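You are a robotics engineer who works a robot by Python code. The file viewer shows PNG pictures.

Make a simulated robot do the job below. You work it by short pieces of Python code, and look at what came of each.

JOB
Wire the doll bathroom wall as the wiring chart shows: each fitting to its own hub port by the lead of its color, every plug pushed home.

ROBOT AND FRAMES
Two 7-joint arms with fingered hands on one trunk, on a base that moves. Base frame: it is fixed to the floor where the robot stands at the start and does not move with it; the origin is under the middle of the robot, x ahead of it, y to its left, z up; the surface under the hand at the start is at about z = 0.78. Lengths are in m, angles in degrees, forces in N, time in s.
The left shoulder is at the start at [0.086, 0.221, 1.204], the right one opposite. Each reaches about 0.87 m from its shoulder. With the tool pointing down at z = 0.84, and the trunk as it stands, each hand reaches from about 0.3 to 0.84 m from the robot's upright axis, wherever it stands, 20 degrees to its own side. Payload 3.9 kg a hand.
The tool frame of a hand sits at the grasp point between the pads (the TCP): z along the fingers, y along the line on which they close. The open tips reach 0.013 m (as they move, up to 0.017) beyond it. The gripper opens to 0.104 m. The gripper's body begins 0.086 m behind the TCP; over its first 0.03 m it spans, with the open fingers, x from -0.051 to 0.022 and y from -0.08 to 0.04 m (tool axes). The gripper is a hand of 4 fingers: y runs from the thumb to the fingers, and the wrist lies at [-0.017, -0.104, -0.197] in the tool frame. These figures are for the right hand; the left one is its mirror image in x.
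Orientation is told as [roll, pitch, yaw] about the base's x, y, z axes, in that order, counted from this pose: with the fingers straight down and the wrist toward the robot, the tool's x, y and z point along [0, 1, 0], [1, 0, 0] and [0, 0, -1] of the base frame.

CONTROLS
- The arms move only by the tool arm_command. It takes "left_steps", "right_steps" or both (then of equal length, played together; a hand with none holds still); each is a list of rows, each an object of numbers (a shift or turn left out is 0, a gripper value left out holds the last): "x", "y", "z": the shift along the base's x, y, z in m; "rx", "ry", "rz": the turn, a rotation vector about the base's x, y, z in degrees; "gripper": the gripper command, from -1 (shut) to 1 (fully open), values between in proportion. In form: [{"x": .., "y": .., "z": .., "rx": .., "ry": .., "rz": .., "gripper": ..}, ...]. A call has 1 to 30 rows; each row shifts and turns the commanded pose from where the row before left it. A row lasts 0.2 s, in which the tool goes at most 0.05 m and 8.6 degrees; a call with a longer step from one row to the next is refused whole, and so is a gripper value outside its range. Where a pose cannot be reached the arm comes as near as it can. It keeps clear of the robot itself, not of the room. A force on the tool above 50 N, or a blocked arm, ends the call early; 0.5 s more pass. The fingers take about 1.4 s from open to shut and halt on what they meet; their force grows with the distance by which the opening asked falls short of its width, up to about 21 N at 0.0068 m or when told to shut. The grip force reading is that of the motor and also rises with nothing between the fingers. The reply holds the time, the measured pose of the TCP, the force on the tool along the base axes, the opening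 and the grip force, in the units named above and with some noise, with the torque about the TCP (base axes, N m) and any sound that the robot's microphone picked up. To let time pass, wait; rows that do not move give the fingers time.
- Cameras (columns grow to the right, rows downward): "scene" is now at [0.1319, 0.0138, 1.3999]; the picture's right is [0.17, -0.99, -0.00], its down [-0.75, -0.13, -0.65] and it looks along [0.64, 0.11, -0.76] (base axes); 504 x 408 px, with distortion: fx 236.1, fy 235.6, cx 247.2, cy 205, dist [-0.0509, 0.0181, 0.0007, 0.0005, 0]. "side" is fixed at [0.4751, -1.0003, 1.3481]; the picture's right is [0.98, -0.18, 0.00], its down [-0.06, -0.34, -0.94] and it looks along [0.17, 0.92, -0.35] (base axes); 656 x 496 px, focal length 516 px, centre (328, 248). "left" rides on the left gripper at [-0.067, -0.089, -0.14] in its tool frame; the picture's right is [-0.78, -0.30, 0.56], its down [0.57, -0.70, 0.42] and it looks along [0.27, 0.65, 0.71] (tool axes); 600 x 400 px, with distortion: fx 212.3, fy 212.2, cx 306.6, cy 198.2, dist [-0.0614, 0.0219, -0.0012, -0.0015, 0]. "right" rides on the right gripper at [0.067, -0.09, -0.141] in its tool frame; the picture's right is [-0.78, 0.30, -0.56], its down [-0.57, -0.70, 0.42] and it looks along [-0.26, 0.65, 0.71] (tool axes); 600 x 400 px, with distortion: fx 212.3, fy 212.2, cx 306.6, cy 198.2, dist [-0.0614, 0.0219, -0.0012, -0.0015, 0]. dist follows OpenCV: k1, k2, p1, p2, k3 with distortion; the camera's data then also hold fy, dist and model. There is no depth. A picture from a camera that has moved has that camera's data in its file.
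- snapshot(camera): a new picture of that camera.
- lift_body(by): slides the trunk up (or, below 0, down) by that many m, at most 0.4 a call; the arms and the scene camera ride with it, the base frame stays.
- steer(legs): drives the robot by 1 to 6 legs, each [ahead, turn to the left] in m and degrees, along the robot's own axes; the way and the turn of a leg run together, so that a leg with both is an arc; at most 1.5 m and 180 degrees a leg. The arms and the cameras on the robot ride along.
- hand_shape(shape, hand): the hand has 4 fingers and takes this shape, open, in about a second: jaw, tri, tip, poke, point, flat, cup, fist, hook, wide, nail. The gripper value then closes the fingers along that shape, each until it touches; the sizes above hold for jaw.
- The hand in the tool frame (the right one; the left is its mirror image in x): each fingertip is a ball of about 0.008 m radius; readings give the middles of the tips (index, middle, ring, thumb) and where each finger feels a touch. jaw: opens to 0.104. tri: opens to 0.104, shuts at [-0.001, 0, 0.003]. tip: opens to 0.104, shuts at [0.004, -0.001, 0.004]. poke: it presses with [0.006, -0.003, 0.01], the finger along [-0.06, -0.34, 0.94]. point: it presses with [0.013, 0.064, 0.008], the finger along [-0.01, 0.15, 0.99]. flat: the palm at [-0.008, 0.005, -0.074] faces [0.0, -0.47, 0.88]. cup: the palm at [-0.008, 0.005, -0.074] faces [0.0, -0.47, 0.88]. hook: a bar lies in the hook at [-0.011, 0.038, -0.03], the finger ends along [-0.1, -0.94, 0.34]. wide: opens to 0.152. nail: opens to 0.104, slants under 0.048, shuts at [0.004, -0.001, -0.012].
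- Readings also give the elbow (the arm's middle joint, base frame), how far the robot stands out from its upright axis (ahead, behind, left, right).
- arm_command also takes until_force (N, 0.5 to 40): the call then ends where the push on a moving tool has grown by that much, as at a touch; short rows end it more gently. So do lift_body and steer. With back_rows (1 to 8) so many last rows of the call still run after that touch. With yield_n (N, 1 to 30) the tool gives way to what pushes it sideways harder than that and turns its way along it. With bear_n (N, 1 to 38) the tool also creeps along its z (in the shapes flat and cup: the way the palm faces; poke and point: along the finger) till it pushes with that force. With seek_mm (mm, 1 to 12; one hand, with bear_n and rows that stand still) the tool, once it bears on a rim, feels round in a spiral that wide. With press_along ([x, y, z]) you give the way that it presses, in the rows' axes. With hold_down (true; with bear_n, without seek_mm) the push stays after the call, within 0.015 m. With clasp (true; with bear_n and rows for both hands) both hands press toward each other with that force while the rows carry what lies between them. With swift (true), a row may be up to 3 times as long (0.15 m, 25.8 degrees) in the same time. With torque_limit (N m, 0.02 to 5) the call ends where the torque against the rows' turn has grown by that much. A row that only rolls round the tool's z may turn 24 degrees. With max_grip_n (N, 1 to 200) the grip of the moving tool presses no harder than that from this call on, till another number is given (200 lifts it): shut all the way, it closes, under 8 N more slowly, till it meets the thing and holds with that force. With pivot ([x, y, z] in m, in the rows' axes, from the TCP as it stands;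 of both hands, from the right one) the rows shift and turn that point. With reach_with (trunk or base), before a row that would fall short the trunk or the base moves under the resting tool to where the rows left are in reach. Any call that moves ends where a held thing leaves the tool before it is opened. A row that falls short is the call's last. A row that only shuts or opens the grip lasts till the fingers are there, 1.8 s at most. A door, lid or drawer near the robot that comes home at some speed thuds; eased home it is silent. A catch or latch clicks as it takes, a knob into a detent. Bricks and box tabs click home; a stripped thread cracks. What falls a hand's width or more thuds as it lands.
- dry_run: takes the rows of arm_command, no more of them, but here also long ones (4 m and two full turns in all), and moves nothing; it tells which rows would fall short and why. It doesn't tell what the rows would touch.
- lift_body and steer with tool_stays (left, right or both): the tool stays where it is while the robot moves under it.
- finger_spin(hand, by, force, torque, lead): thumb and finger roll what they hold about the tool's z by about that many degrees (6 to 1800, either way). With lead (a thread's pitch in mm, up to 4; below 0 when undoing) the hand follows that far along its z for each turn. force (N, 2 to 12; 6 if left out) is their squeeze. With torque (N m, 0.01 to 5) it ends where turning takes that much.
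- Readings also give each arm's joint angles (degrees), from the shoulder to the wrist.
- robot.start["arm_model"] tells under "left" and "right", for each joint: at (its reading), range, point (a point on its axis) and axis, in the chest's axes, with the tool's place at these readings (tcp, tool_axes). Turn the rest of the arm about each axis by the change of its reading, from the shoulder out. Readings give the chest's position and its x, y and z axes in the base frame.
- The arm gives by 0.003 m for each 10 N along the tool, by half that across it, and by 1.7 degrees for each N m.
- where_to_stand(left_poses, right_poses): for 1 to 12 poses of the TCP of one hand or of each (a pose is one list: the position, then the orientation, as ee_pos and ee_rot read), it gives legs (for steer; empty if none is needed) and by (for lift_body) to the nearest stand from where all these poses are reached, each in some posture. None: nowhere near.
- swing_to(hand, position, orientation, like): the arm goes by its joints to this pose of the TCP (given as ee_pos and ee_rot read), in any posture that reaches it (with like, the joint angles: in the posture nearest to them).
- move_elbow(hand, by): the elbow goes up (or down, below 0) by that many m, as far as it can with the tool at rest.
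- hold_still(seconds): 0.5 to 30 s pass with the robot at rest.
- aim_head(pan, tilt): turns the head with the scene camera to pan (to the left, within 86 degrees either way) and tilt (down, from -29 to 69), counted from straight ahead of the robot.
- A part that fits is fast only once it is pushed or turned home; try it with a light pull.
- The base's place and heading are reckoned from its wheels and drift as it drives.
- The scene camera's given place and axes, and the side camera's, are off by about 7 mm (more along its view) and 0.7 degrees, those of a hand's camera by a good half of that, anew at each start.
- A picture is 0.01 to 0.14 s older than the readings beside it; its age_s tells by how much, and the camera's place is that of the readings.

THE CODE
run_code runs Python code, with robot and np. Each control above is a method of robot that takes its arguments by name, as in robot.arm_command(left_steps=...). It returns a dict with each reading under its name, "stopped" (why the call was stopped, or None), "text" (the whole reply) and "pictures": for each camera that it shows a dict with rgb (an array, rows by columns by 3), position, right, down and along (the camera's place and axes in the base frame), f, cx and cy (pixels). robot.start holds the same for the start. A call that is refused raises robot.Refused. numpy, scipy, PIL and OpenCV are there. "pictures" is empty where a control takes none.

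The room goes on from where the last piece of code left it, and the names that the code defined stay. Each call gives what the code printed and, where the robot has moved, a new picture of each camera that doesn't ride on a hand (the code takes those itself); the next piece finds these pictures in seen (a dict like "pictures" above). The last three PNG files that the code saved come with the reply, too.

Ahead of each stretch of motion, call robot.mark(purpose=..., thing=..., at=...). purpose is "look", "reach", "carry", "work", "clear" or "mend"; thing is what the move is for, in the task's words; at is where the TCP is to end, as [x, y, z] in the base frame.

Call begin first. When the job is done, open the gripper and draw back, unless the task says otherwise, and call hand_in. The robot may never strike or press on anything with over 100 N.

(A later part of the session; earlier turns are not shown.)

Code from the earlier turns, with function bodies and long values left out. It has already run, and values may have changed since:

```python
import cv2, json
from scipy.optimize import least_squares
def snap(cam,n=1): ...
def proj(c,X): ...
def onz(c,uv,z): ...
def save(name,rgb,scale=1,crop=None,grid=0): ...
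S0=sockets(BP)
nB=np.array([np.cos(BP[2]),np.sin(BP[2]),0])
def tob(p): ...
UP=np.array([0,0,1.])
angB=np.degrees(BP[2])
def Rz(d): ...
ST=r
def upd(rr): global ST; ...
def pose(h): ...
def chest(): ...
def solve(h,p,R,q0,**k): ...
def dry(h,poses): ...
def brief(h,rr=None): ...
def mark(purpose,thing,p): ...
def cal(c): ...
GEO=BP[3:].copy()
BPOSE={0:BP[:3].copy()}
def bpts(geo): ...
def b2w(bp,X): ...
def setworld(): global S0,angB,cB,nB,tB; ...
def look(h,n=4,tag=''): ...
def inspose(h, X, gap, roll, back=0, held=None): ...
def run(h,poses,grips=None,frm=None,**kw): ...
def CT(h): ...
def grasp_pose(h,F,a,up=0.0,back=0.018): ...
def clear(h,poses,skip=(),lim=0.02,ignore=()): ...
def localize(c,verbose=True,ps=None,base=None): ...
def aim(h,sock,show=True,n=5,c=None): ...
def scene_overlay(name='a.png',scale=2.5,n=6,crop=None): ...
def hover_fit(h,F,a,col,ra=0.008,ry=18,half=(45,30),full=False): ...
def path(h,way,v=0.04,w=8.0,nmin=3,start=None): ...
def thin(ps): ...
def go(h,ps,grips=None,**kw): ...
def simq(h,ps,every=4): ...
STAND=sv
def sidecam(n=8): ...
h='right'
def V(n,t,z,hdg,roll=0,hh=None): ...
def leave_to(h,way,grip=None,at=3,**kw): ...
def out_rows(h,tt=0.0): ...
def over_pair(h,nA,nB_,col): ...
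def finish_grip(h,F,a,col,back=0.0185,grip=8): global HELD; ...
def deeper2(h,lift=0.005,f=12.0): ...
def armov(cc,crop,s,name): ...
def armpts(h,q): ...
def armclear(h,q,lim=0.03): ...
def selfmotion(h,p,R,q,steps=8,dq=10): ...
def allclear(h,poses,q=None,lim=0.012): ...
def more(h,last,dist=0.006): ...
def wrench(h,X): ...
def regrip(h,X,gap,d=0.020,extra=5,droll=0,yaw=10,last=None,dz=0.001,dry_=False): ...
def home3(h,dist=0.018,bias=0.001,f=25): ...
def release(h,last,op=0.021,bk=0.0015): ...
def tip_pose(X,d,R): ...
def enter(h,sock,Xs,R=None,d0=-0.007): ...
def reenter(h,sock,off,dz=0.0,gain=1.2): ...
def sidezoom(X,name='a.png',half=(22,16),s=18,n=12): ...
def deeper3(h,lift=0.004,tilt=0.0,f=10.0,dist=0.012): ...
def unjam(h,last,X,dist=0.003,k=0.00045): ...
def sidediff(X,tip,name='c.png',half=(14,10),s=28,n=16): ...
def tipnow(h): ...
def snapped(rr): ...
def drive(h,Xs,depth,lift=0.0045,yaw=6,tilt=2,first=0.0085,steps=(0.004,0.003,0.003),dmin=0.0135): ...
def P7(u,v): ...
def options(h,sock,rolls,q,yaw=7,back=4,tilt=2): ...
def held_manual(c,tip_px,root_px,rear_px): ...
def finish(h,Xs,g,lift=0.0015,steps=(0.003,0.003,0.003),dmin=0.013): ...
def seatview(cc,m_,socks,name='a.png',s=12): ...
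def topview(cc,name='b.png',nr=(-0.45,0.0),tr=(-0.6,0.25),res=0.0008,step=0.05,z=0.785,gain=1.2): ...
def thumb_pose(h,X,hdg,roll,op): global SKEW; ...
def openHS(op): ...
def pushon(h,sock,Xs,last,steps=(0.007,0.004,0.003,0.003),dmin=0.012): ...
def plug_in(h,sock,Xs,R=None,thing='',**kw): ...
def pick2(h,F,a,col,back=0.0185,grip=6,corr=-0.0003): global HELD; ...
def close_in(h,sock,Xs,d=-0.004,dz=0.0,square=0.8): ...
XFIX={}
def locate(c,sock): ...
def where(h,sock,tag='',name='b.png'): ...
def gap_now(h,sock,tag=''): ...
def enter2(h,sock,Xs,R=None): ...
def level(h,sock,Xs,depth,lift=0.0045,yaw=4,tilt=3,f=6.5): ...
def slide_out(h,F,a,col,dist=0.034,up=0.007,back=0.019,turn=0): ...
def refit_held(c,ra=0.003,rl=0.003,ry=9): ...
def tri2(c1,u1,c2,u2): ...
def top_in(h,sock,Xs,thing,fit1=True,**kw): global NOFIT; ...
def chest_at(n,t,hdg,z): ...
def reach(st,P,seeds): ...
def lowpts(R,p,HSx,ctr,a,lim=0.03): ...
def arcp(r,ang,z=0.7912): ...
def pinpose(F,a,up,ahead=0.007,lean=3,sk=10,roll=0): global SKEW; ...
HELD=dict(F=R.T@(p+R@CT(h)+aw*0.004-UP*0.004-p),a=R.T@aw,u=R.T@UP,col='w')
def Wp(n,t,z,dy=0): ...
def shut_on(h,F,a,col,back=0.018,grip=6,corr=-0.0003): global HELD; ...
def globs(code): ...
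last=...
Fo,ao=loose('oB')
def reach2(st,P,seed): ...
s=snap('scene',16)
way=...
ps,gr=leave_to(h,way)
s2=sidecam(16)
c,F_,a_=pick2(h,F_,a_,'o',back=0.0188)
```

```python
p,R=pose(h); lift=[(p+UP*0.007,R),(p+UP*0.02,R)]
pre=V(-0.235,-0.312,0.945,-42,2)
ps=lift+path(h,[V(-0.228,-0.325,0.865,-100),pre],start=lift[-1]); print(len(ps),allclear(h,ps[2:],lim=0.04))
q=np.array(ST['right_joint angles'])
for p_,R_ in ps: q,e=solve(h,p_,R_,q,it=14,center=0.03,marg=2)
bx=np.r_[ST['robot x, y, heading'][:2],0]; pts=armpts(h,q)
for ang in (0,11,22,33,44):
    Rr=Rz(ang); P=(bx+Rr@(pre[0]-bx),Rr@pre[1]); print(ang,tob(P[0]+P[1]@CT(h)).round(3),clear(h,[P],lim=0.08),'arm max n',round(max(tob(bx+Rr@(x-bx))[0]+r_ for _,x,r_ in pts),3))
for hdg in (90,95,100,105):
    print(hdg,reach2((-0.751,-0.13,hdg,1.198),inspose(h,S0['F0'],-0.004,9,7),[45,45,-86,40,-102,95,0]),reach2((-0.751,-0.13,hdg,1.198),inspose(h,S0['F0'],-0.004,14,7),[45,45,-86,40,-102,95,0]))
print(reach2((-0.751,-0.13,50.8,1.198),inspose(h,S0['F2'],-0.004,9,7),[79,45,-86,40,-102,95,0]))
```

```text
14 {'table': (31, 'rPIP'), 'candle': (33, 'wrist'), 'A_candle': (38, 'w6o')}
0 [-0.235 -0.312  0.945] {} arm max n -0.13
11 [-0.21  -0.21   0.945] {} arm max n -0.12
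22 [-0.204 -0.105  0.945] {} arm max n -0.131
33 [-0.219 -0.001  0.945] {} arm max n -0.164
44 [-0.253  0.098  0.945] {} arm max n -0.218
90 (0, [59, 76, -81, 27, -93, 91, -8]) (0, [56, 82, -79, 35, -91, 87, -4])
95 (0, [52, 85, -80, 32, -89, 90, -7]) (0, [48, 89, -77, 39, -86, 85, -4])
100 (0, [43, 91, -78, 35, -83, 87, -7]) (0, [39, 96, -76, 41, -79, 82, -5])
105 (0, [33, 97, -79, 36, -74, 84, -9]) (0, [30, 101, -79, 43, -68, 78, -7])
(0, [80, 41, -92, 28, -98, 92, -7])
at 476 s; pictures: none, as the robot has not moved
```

```python
mark('carry','orange lead to the night lamp',inspose(h,S0['F0'],0,12,5)[0])
go(h,ps,max_grip_n=14)
rr=upd(robot.steer(legs=[[0,45]])); brief(h); print(rr['text'][:500])
c=look(h,6,tag='after turn'); save('a.png',c['rgb']*1.2,2,grid=50)
s2=sidecam(8); save('c.png',s2['rgb']*1.25,5,crop=(220,170,420,390),grid=10)
sc=scene_overlay('b.png')
```

```text
t 479.6 stop None | pinch(b) [-0.2356 -0.3125  0.9419] F(b) [ 0.1 -0.3 -0.4] open 0.0044 grip 6.5 q [51, 130, -90, 121, -83, 84, 27]
    > right_touch: [[0.0058, 0.0031, -0.0088], -, -, [0.003, -0.0072, -0.0112]]
    > right joints allow a turn about the tool's z of: [70.0, -80.0]
    > stops so far: 1
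t 482.2 stop None | pinch(b) [-0.2516  0.0982  0.9415] F(b) [ 1.5 -0.4 -0.7] open 0.0044 grip 5.9 q [51, 130, -90, 121, -83, 84, 27]
    > right_touch: [[0.0057, 0.0033, -0.0103], -, -, [0.0027, -0.0075, -0.01]]
    > stops so far: 1
t: 482.2
left_ee_pos: [-0.3758, 0.0499, 1.0251]
left_ee_rot: [-22.2, 9.4, -144.2]
left_ft_force: [-0.7, 0.0, -0.6]
left_wrist_torque: [0.05, 0.0, 0.0]
left_opening: 0.0231
left_grip_force: 0.1
left_shape: nail
left_fingertips: [[-0.0087, 0.0182, -0.0128], [0.0109, -0.0042, -0.0456], [0.0304, -0.0069, -0.054], [-0.0003, -0.0189, -0.0134]]
left_joint angles: [18.4, 79.0, -19.7, 143.7, 52.9, -115.3, 159.6]
left_elbow: [-0.3798, -0.3062, 1.1519]
right_ee_pos: [0.4955, 0.2119, 0.9281]
right_ee_rot: [
at 482 s; pictures: scene, side, a.png, c.png, b.png
```

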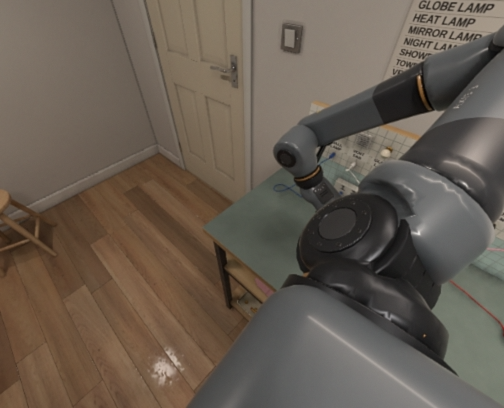

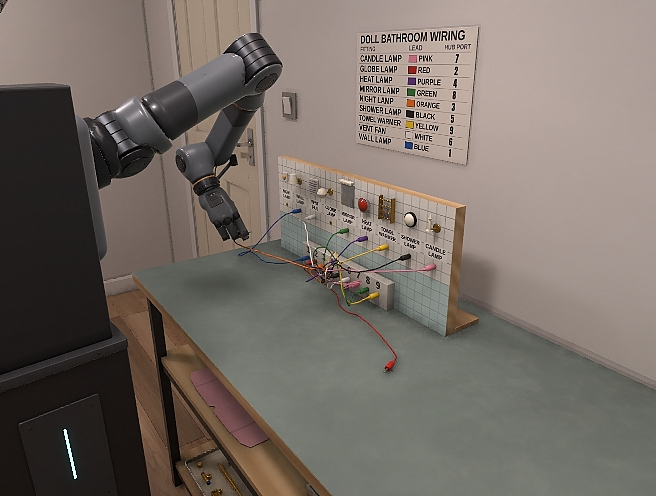

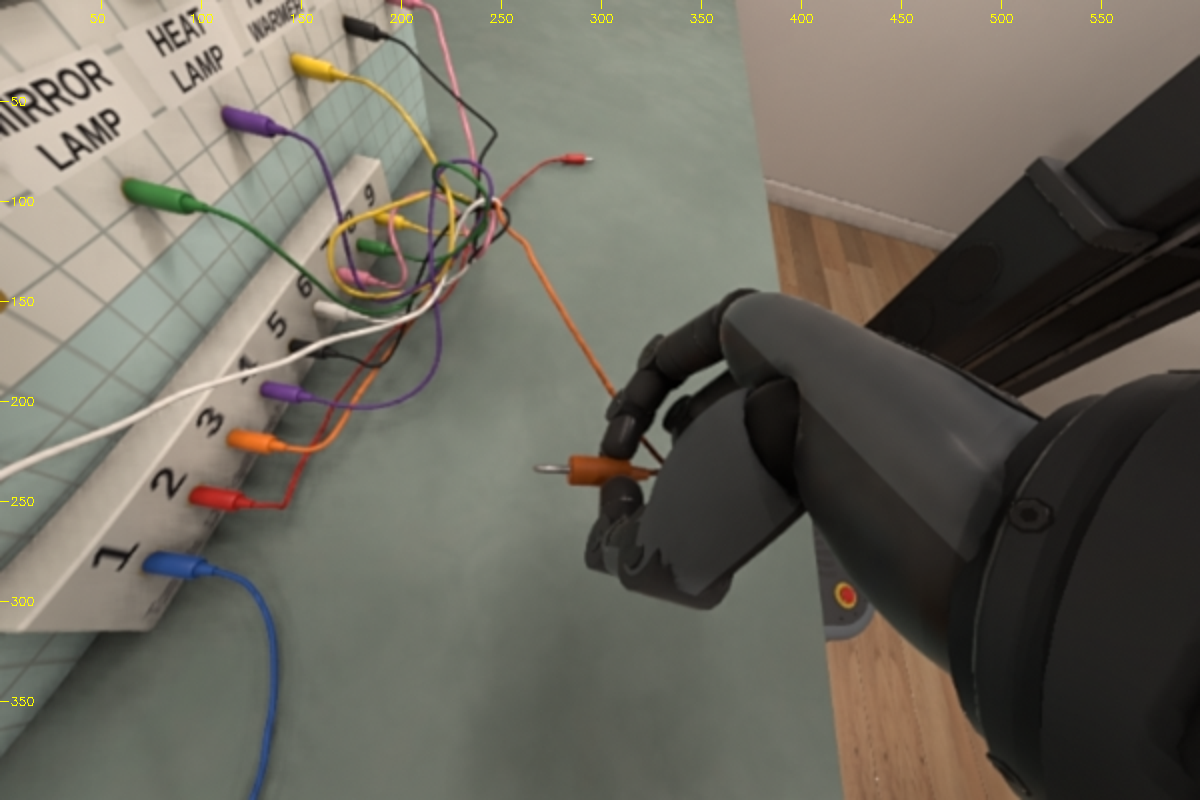

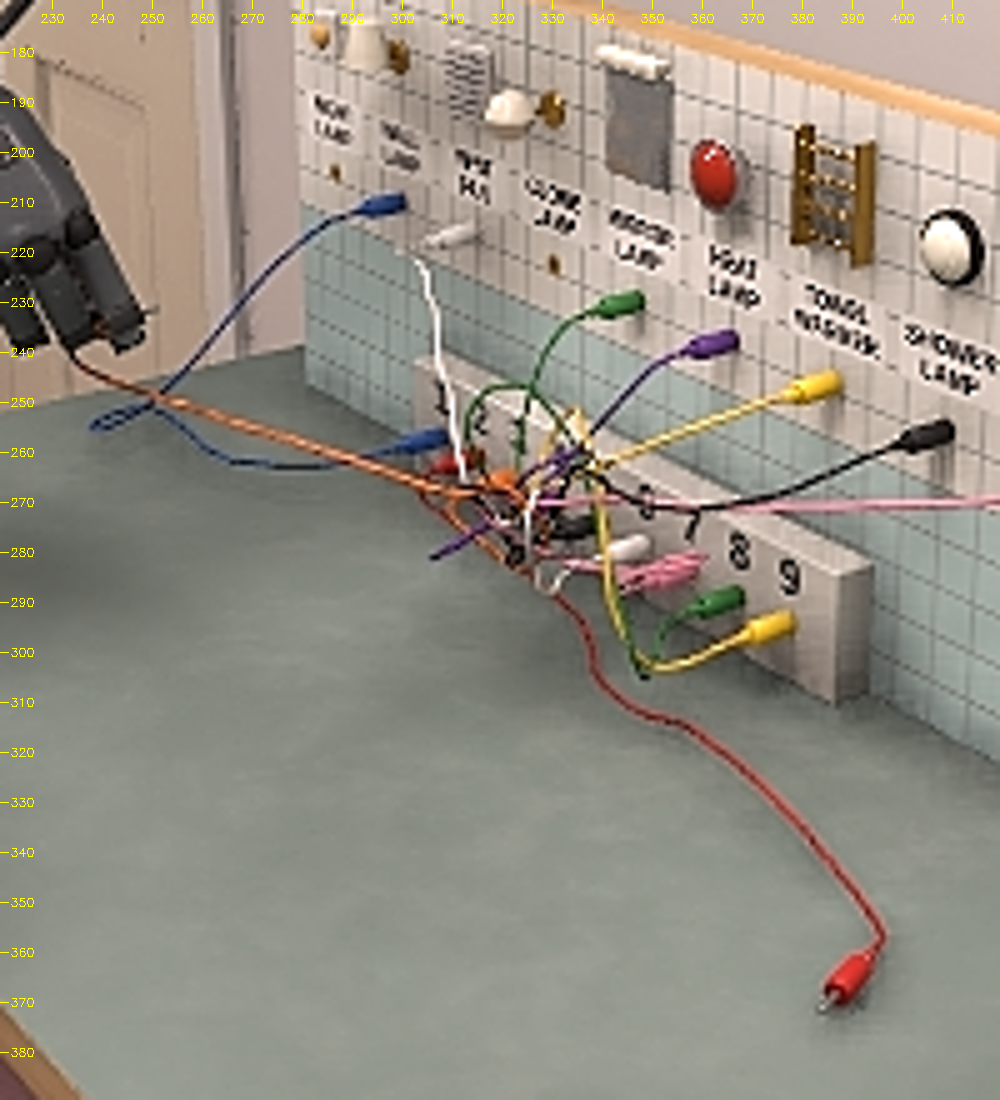

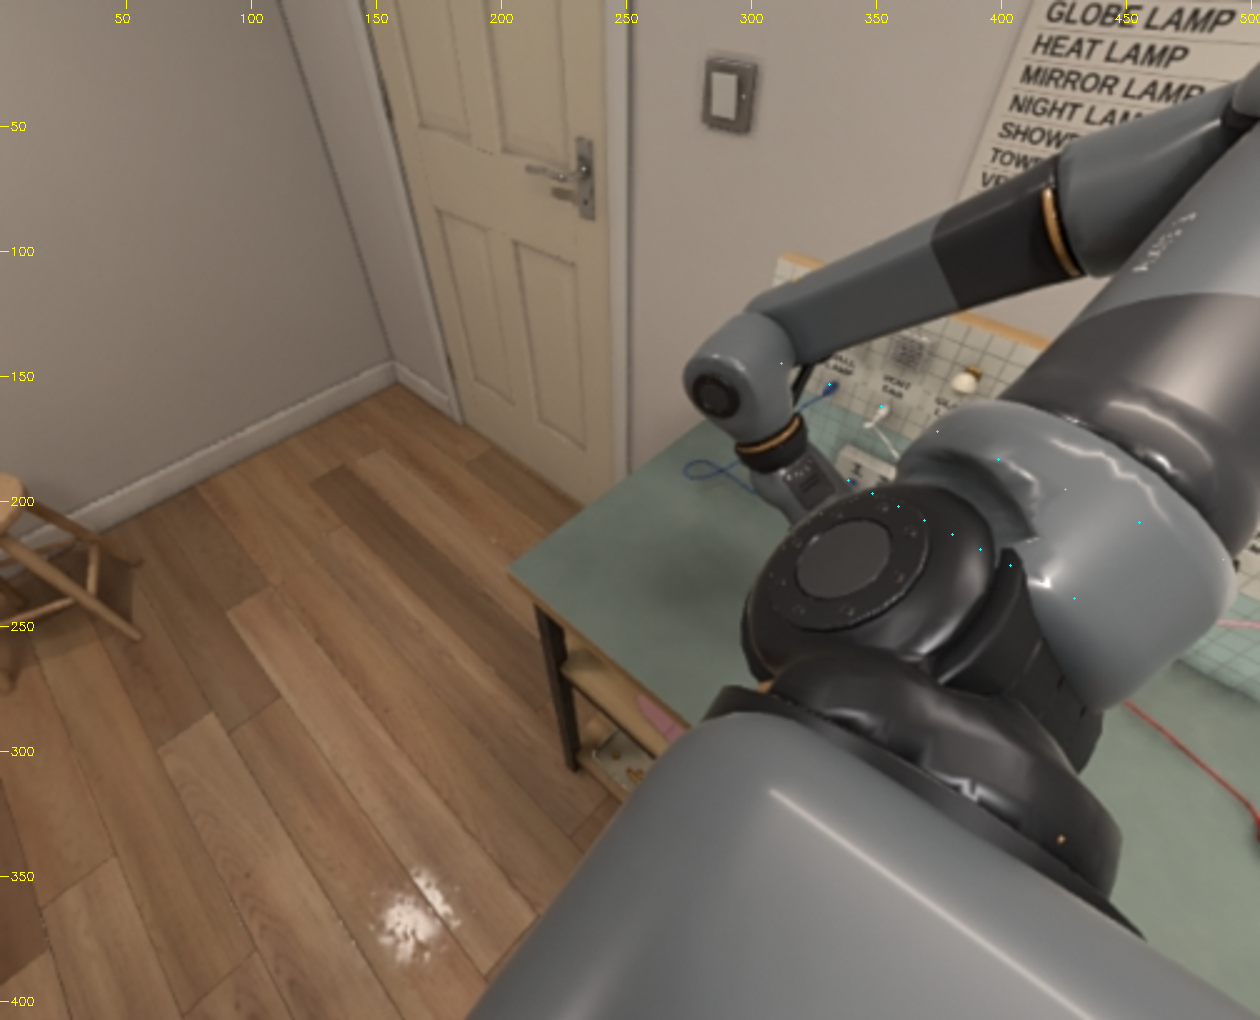

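```python
def restand(c,pts):
    # pts: socket -> pixel of the middle of the plug's body
    global STAND
    STAND+=1; BPOSE[STAND]=BPOSE[STAND-1].copy(); c['stand']=STAND; SB=bpts(GEO); cc=cal(c)
    f_=lambda b:np.concatenate([proj(cc,b2w(b,SB[n_]-[0.012,0,0]))[0]-uv for n_,uv in pts.items()])
    o=least_squares(f_,BPOSE[STAND]); BPOSE[STAND]=o.x; setworld(); print('res',o.fun.round(1),'moved',(BPOSE[STAND]-BPOSE[STAND-1]).round(4))
def refine_stand(c):
    c['obs']={}; m_,c2=localize(c); SB=bpts(GEO); ks=['F0','F3','F6','H1','H7']; tg_={k:m_(S0[k]) for k in ks}
    o=least_squares(lambda b:np.concatenate([(b2w(b,SB[k])-tg_[k]).ravel()[:2] for k in ks]),BPOSE[STAND]); print('refined by',(o.x-BPOSE[STAND]).round(4)); BPOSE[STAND]=o.x; setworld()
restand(c,{'F4':(74.5,96.5),'F5':(121.5,60.5),'F6':(155,34),'H1':(83.5,283),'H2':(106,249),'H3':(124,220.5),'H4':(140,195.5)})
refine_stand(c); refine_stand(c); XFIX.clear()
cc=cal(c); a=save(None,c['rgb']*1.2,5,crop=(50,10,310,230),grid=20)
for k,X in S0.items():
    for d in (0,0.024):
        u,v=proj(cc,X-nB*d)[0]; cv2.circle(a,(int((u-50+.5)*5),int((v-10+.5)*5)),2,(0,255,255),-1)
save('a.png',a)
c2_=look(h,16,tag='knot'); save('b.png',c2_['rgb']*1.3,11,crop=(160,55,280,175),grid=10)
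s2=sidecam(20); save('c.png',s2['rgb']*1.35,13,crop=(298,240,380,310),grid=5)
o_,Rc_=chest(); print(tob(o_),np.degrees(np.arctan2(Rc_[1,0],Rc_[0,0]))-angB); brief(h)
```

```text
res [ 1.9  1.1  0.3 -0.4 -0.8 -0.8  0.5 -0.3 -0.6  0.1 -0.9  0.  -1.5  0.2] moved [ 0.0044 -0.0024 -0.0069]
loc [] lines 135 inl 125 shift(b) [1.78 1.16 0.68] rot [-0.01 -0.17  0.09] res 
refined by [-0.0018 -0.0022 -0.0002]
loc [] lines 135 inl 125 shift(b) [-0.33  0.1   0.65] rot [ 0.01 -0.1   0.11] res 
refined by [-0.0001  0.      0.0006]
[-0.74749879 -0.1275867   1.1971    ] 95.39033404864263
t 482.2 stop None | pinch(b) [-0.2527  0.1017  0.9415] F(b) [ 1.5 -0.4 -0.7] open 0.0044 grip 5.9 q [51, 130, -90, 121, -83, 84, 27]
    > right_touch: [[0.0057, 0.0033, -0.0103], -, -, [0.0027, -0.0075, -0.01]]
    > stops so far: 1
at 482 s; pictures: a.png, b.png, c.png
```

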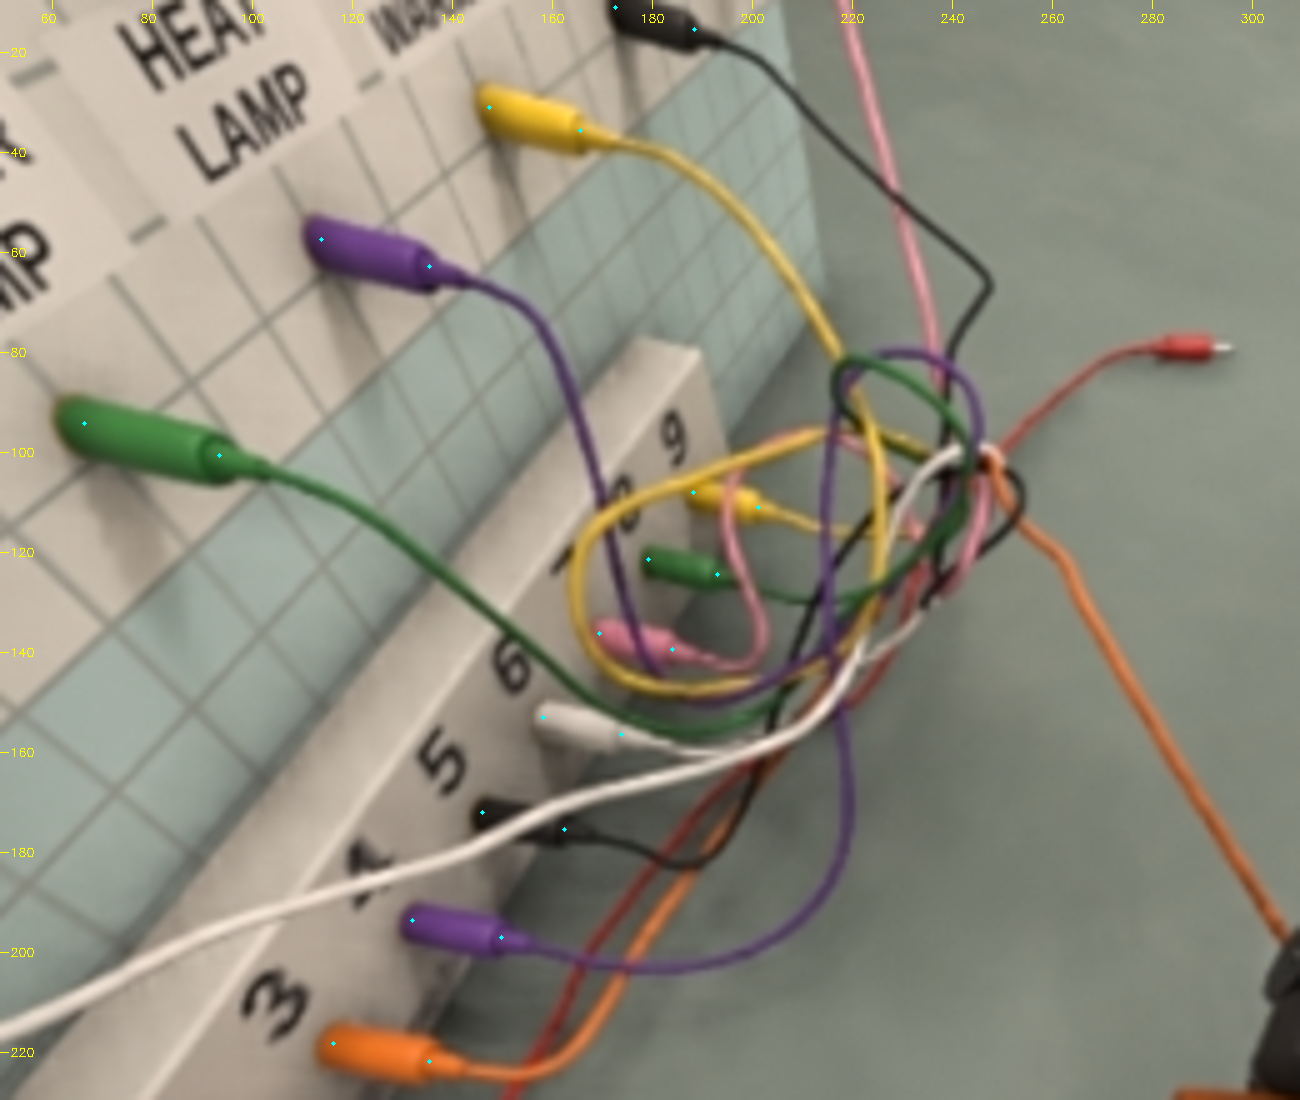

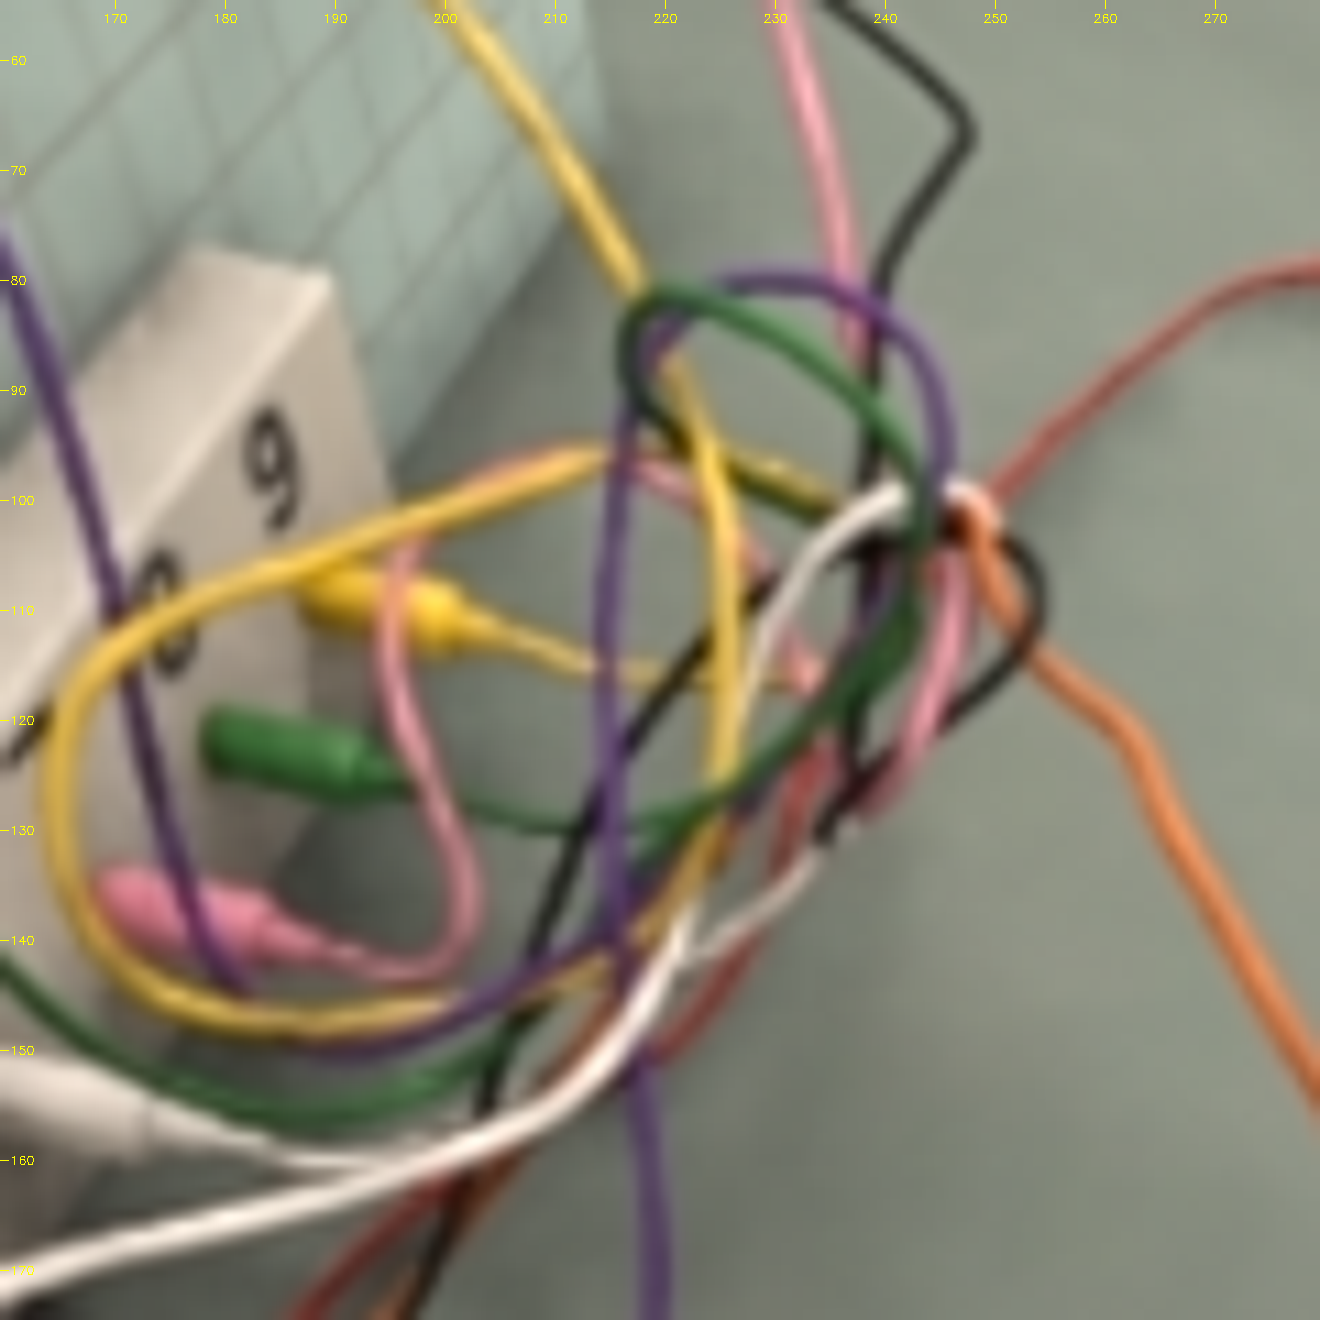

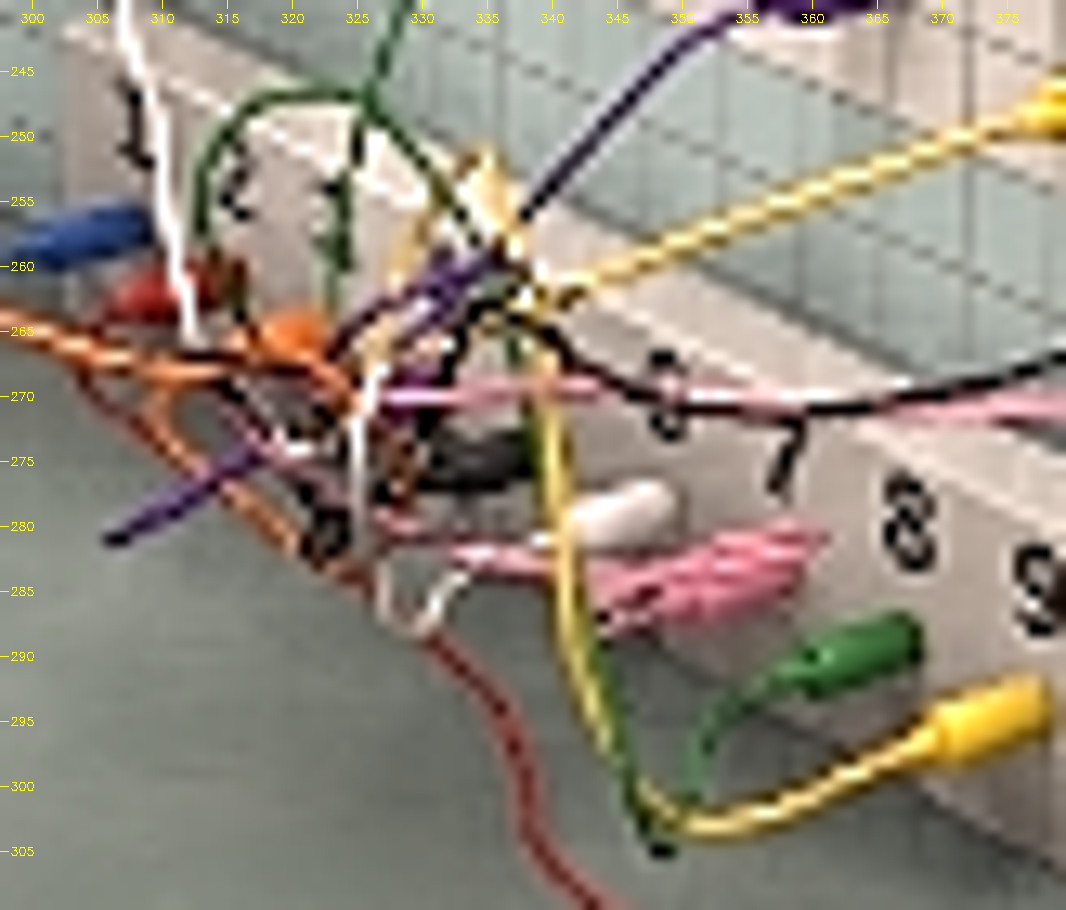

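```python
K,e=tri2(cal(c2_),(247.5,101),s2,(324,269)); print('knot',tob(K).round(3),e)
p,R=pose(h); rear=p+R@(HELD['F']-HELD['a']*0.034); print('rear now',tob(rear).round(3),'dist',np.linalg.norm(rear-K).round(3))
rF=S0['F0']-nB*0.034; print('to F0',np.linalg.norm(rF-K).round(3),'hub side',np.linalg.norm(S0['H3']-nB*0.034-K).round(3))
bl,e=tri2(cal(c2_),(136,360),s2,(272,262)); print('blue low',tob(bl).round(3),e)
options(h,'F0',(8,12,15),np.array([48,89,-77,39,-86,85,-4.]),tilt=2,yaw=3,back=5)
way=[V(-0.235,0.15,0.945,25,6),V(-0.185,0.26,0.945,48,10),V(-0.15,0.335,0.945,58,10)]
ps=path(h,way,v=0.025,w=7); print(len(ps),allclear(h,ps,lim=0.03)); simq(h,ps,3); print(dry(h,thin(ps))[:200])
```

```text
knot [-0.149 -0.105  0.891] 1.9
rear now [-0.268  0.099  0.938] dist 0.242
to F0 0.427 hub side 0.218
blue low [-0.109  0.216  0.794] 3.2
8 {} 
    push {'board': (-2, 'tIP')}
12 {} 
    push {'board': (-1, 'tIP')}
15 {} 
    push {'board': (-1, 'tIP'), 'night': (12, 'tmeta')}
13 {}
2 [44, 131, -81, 123, -89, 78, 15] 0.0 el [-0.29 -0.06  1.35] wr [-0.33  0.2   1.13]
5 [41, 128, -76, 116, -92, 72, -1] 0.0 el [-0.28 -0.04  1.34] wr [-0.31  0.22  1.13]
8 [39, 121, -71, 104, -93, 70, -16] 0.0 el [-0.27 -0.02  1.32] wr [-0.28  0.27  1.13]
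11 [38, 112, -66, 91, -95, 70, -29] 0.0 el [-0.26  0.01  1.29] wr [-0.25  0.31  1.13]
12 [38, 111, -65, 89, -96, 71, -30] 0.0 el [-0.26  0.02  1.29] wr [-0.24  0.32  1.13]
every row is in reach
right fingertips at the last pose, as now bent (base frame): [[0.506, 0.466, 0.944], [0.493, 0.436, 0.981], [0.483, 0.418, 0.982], [0.485, 0.468, 0.948]]
at 482 s; pictures: scene, side
```

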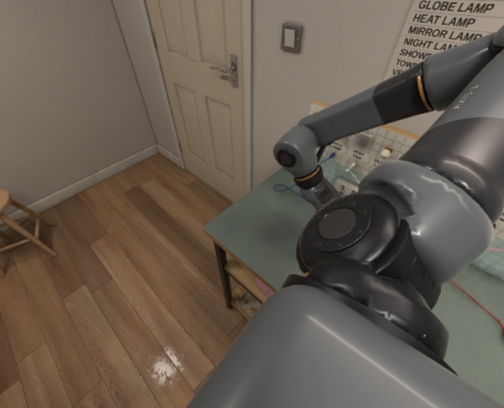

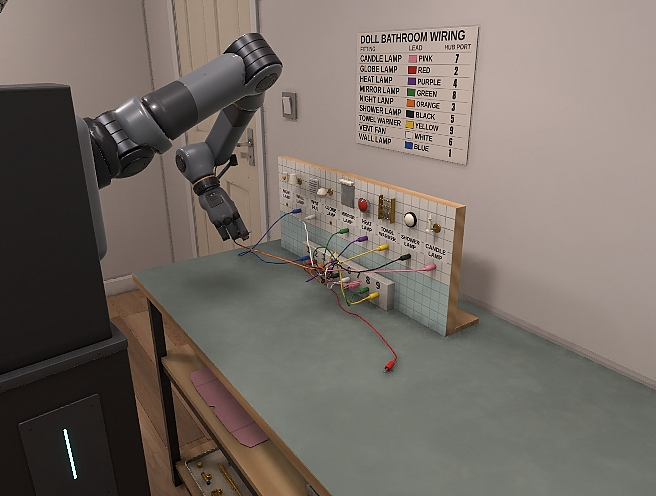

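```python
ps1=path(h,[V(-0.238,0.135,0.932,48,4),V(-0.212,0.168,0.92,86,4)],v=0.03,w=8.2)
ps2=path(h,[V(-0.19,0.25,0.917,88,4),V(-0.17,0.345,0.917,86,4)],v=0.02,start=ps1[-1])
print(len(ps1),len(ps2),allclear(h,ps1+ps2,lim=0.03)); t=dry(h,thin(ps1+ps2)); print(t[:150]); assert t.startswith('every')
rr=run(h,ps1,max_grip_n=200)
print(ST['right_ft_force'])
if not rr['stopped'] and np.linalg.norm(ST['right_ft_force'])<3.5:
    rr=run(h,ps2,frm=ps1[-1],until_force=5)
c=look(h,6,tag='pull o'); save('a.png',c['rgb']*1.3,6,crop=(230,170,400,300),grid=20)
s2=sidecam(12); save('c.png',s2['rgb']*1.3,6,crop=(220,180,440,320),grid=10)
```

```text
12 11 {}
every row is in reach
right fingertips at the last pose, as now bent (base frame): [[0.482, 0.472, 0.917], [0.482, 0.438, 0.953], [0.481, 0.418, 0.953
t 484.9 stop None | pinch(b) [-0.2116  0.1676  0.9198] F(b) [ 0.3 -0.7 -0.9] open 0.0039 grip 9.9 q [45, 141, -92, 130, -120, 45, -31]
    > right_touch: [[0.0052, 0.0029, -0.0103], -, -, [0.003, -0.0081, -0.0103]]
    > right joints allow a turn about the tool's z of: [300.0, -30.0]
    > stops so far: 1
[0.5, -0.5, -0.9]
t 492.8 stop None | pinch(b) [-0.1692  0.3455  0.9173] F(b) [0.5 0.1 0.7] open 0.0039 grip 9.3 q [48, 113, -79, 97, -108, 57, -44]
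    > right_touch: [[0.0064, 0.003, -0.0092], -, -, [0.003, -0.0079, -0.0097]]
    > right joints allow a turn about the tool's z of: [260.0, -60.0]
    > stops so far: 1
at 493 s; pictures: scene, side, a.png, c.png
```

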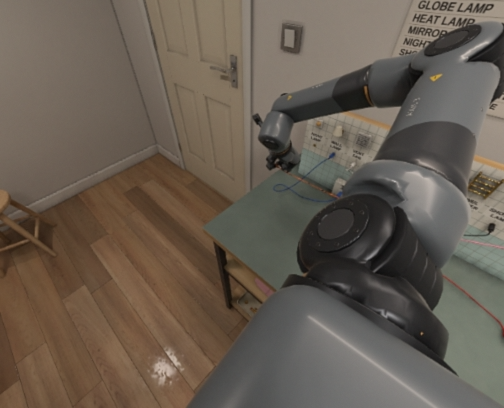

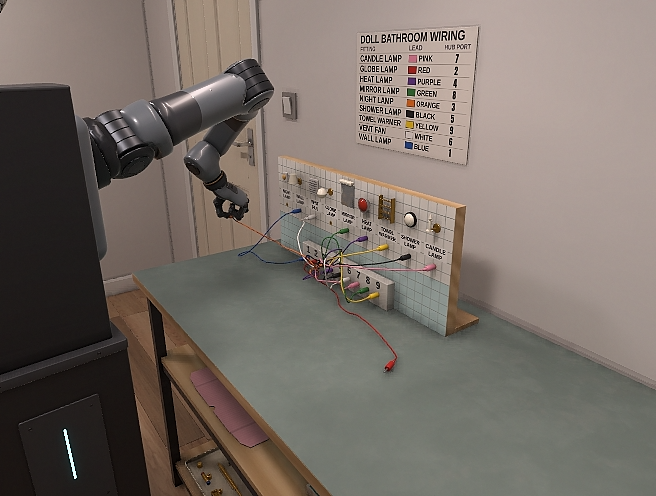

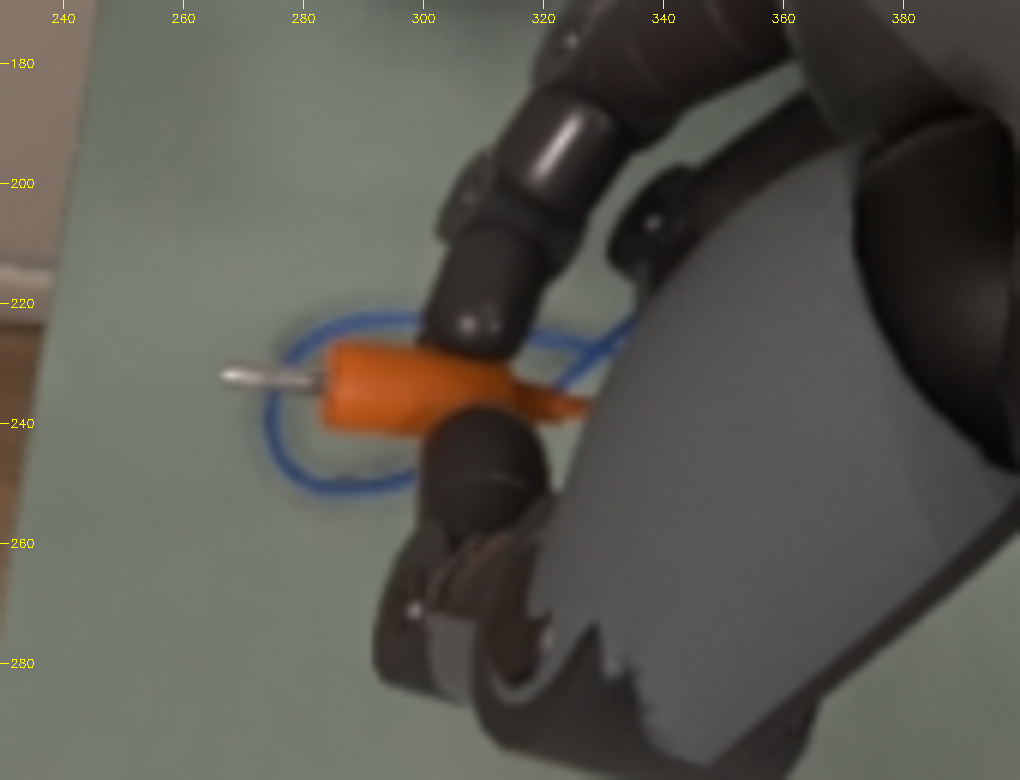

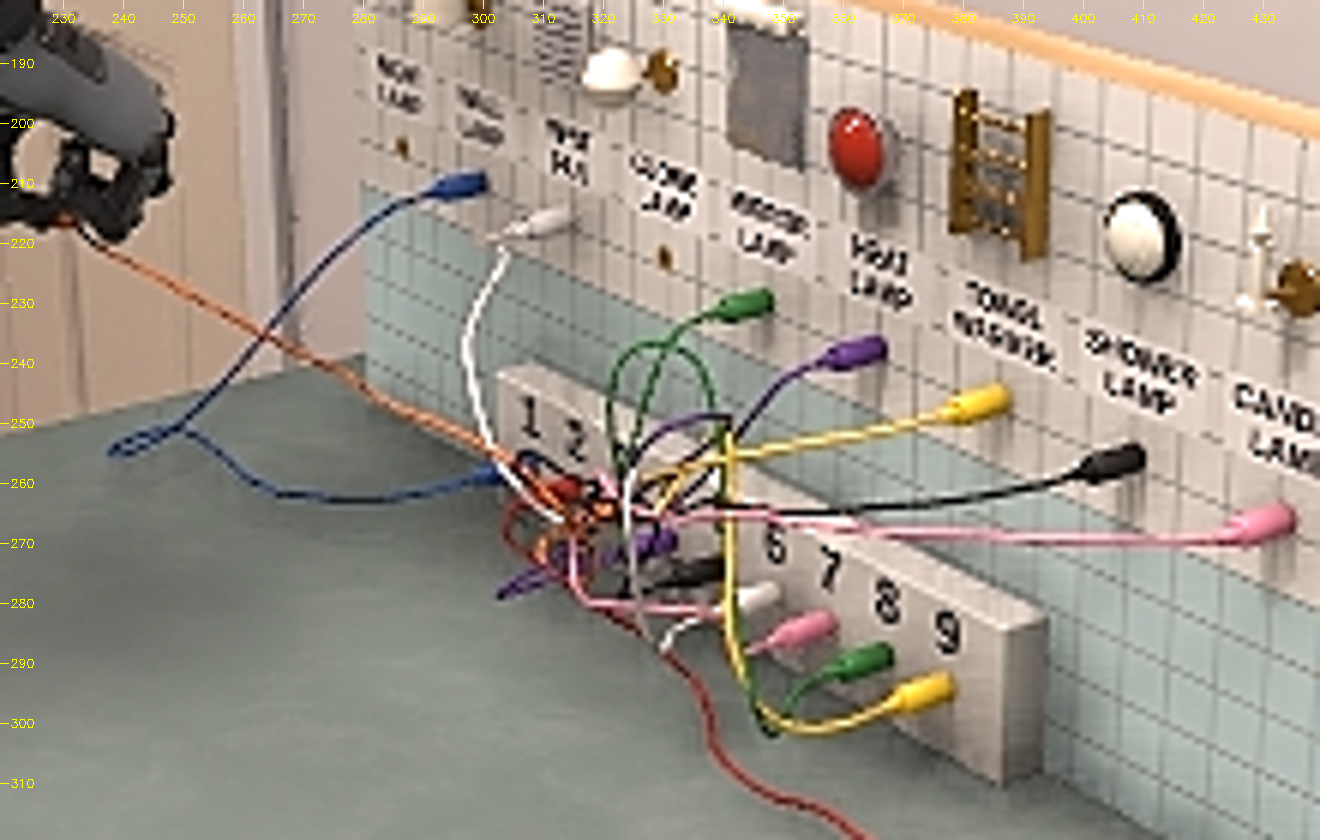

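```python
c=look(h,6,tag='held o'); refit_held(c)
tg=inspose(h,S0['F0'],0.034,12,5); t0=inspose(h,S0['F0'],0.062,12,5)
ps=path(h,[V(-0.14,0.325,0.94,42,8),t0,tg]); print(len(ps),allclear(h,ps)); simq(h,ps,4)
mark('carry','orange lead to the night lamp',inspose(h,S0['F0'],0,12,5)[0])
go(h,ps)
c,Xs=aim(h,'F0'); save('a.png',c['rgb']*1.2,2,grid=50); print(tob(Xs).round(4))
s2=sidecam(16); save('c.png',s2['rgb']*1.3,7,crop=(245,170,385,300),grid=10)
```

```text
held fit 0.26 [ 0.02 -0.17 -3.8 ] F [ 0.0188 -0.0081 -0.0016] a [ 0.876 -0.28   0.393] tip px [266.3 230.9]
14 {}
3 [47, 110, -74, 91, -101, 72, -28] 0.0 el [-0.26  0.02  1.28] wr [-0.26  0.32  1.12]
7 [46, 104, -72, 79, -93, 83, -10] 0.0 el [-0.26  0.04  1.27] wr [-0.22  0.35  1.13]
11 [46, 98, -74, 63, -87, 87, 8] 0.0 el [-0.26  0.06  1.24] wr [-0.17  0.37  1.12]
13 [46, 95, -75, 53, -87, 86, 1] 0.0 el [-0.26  0.07  1.23] wr [-0.13  0.37  1.11]
t 496.1 stop None | pinch(b) [-0.0536  0.3015  0.9302] F(b) [-0.5 -0.7  0.4] open 0.0039 grip 9.5 q [52, 96, -84, 54, -84, 85, 1]
    > right_touch: [[0.0055, 0.0036, -0.0096], -, -, [0.0029, -0.0083, -0.0096]]
    > right joints allow a turn about the tool's z of: [130.0, -140.0]
    > stops so far: 1
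held fit 0.24 [-0.4   0.03  1.21] F [ 0.0185 -0.008  -0.0018] a [ 0.869 -0.3    0.393] tip px [266.7 231.3]
loc [] lines 46 inl 44 shift(b) [-0.22 -0.8  -0.58] rot [-0.04  0.05  0.01] res 
tip - socket [-21.62  -1.12  -0.18] axis [2.4 5.2] ring off (np.float64(0.72), np.float64(-0.55))
[4.000e-04 3.050e-01 9.295e-01]
at 496 s; pictures: scene, side, b.png, a.png, c.png
```

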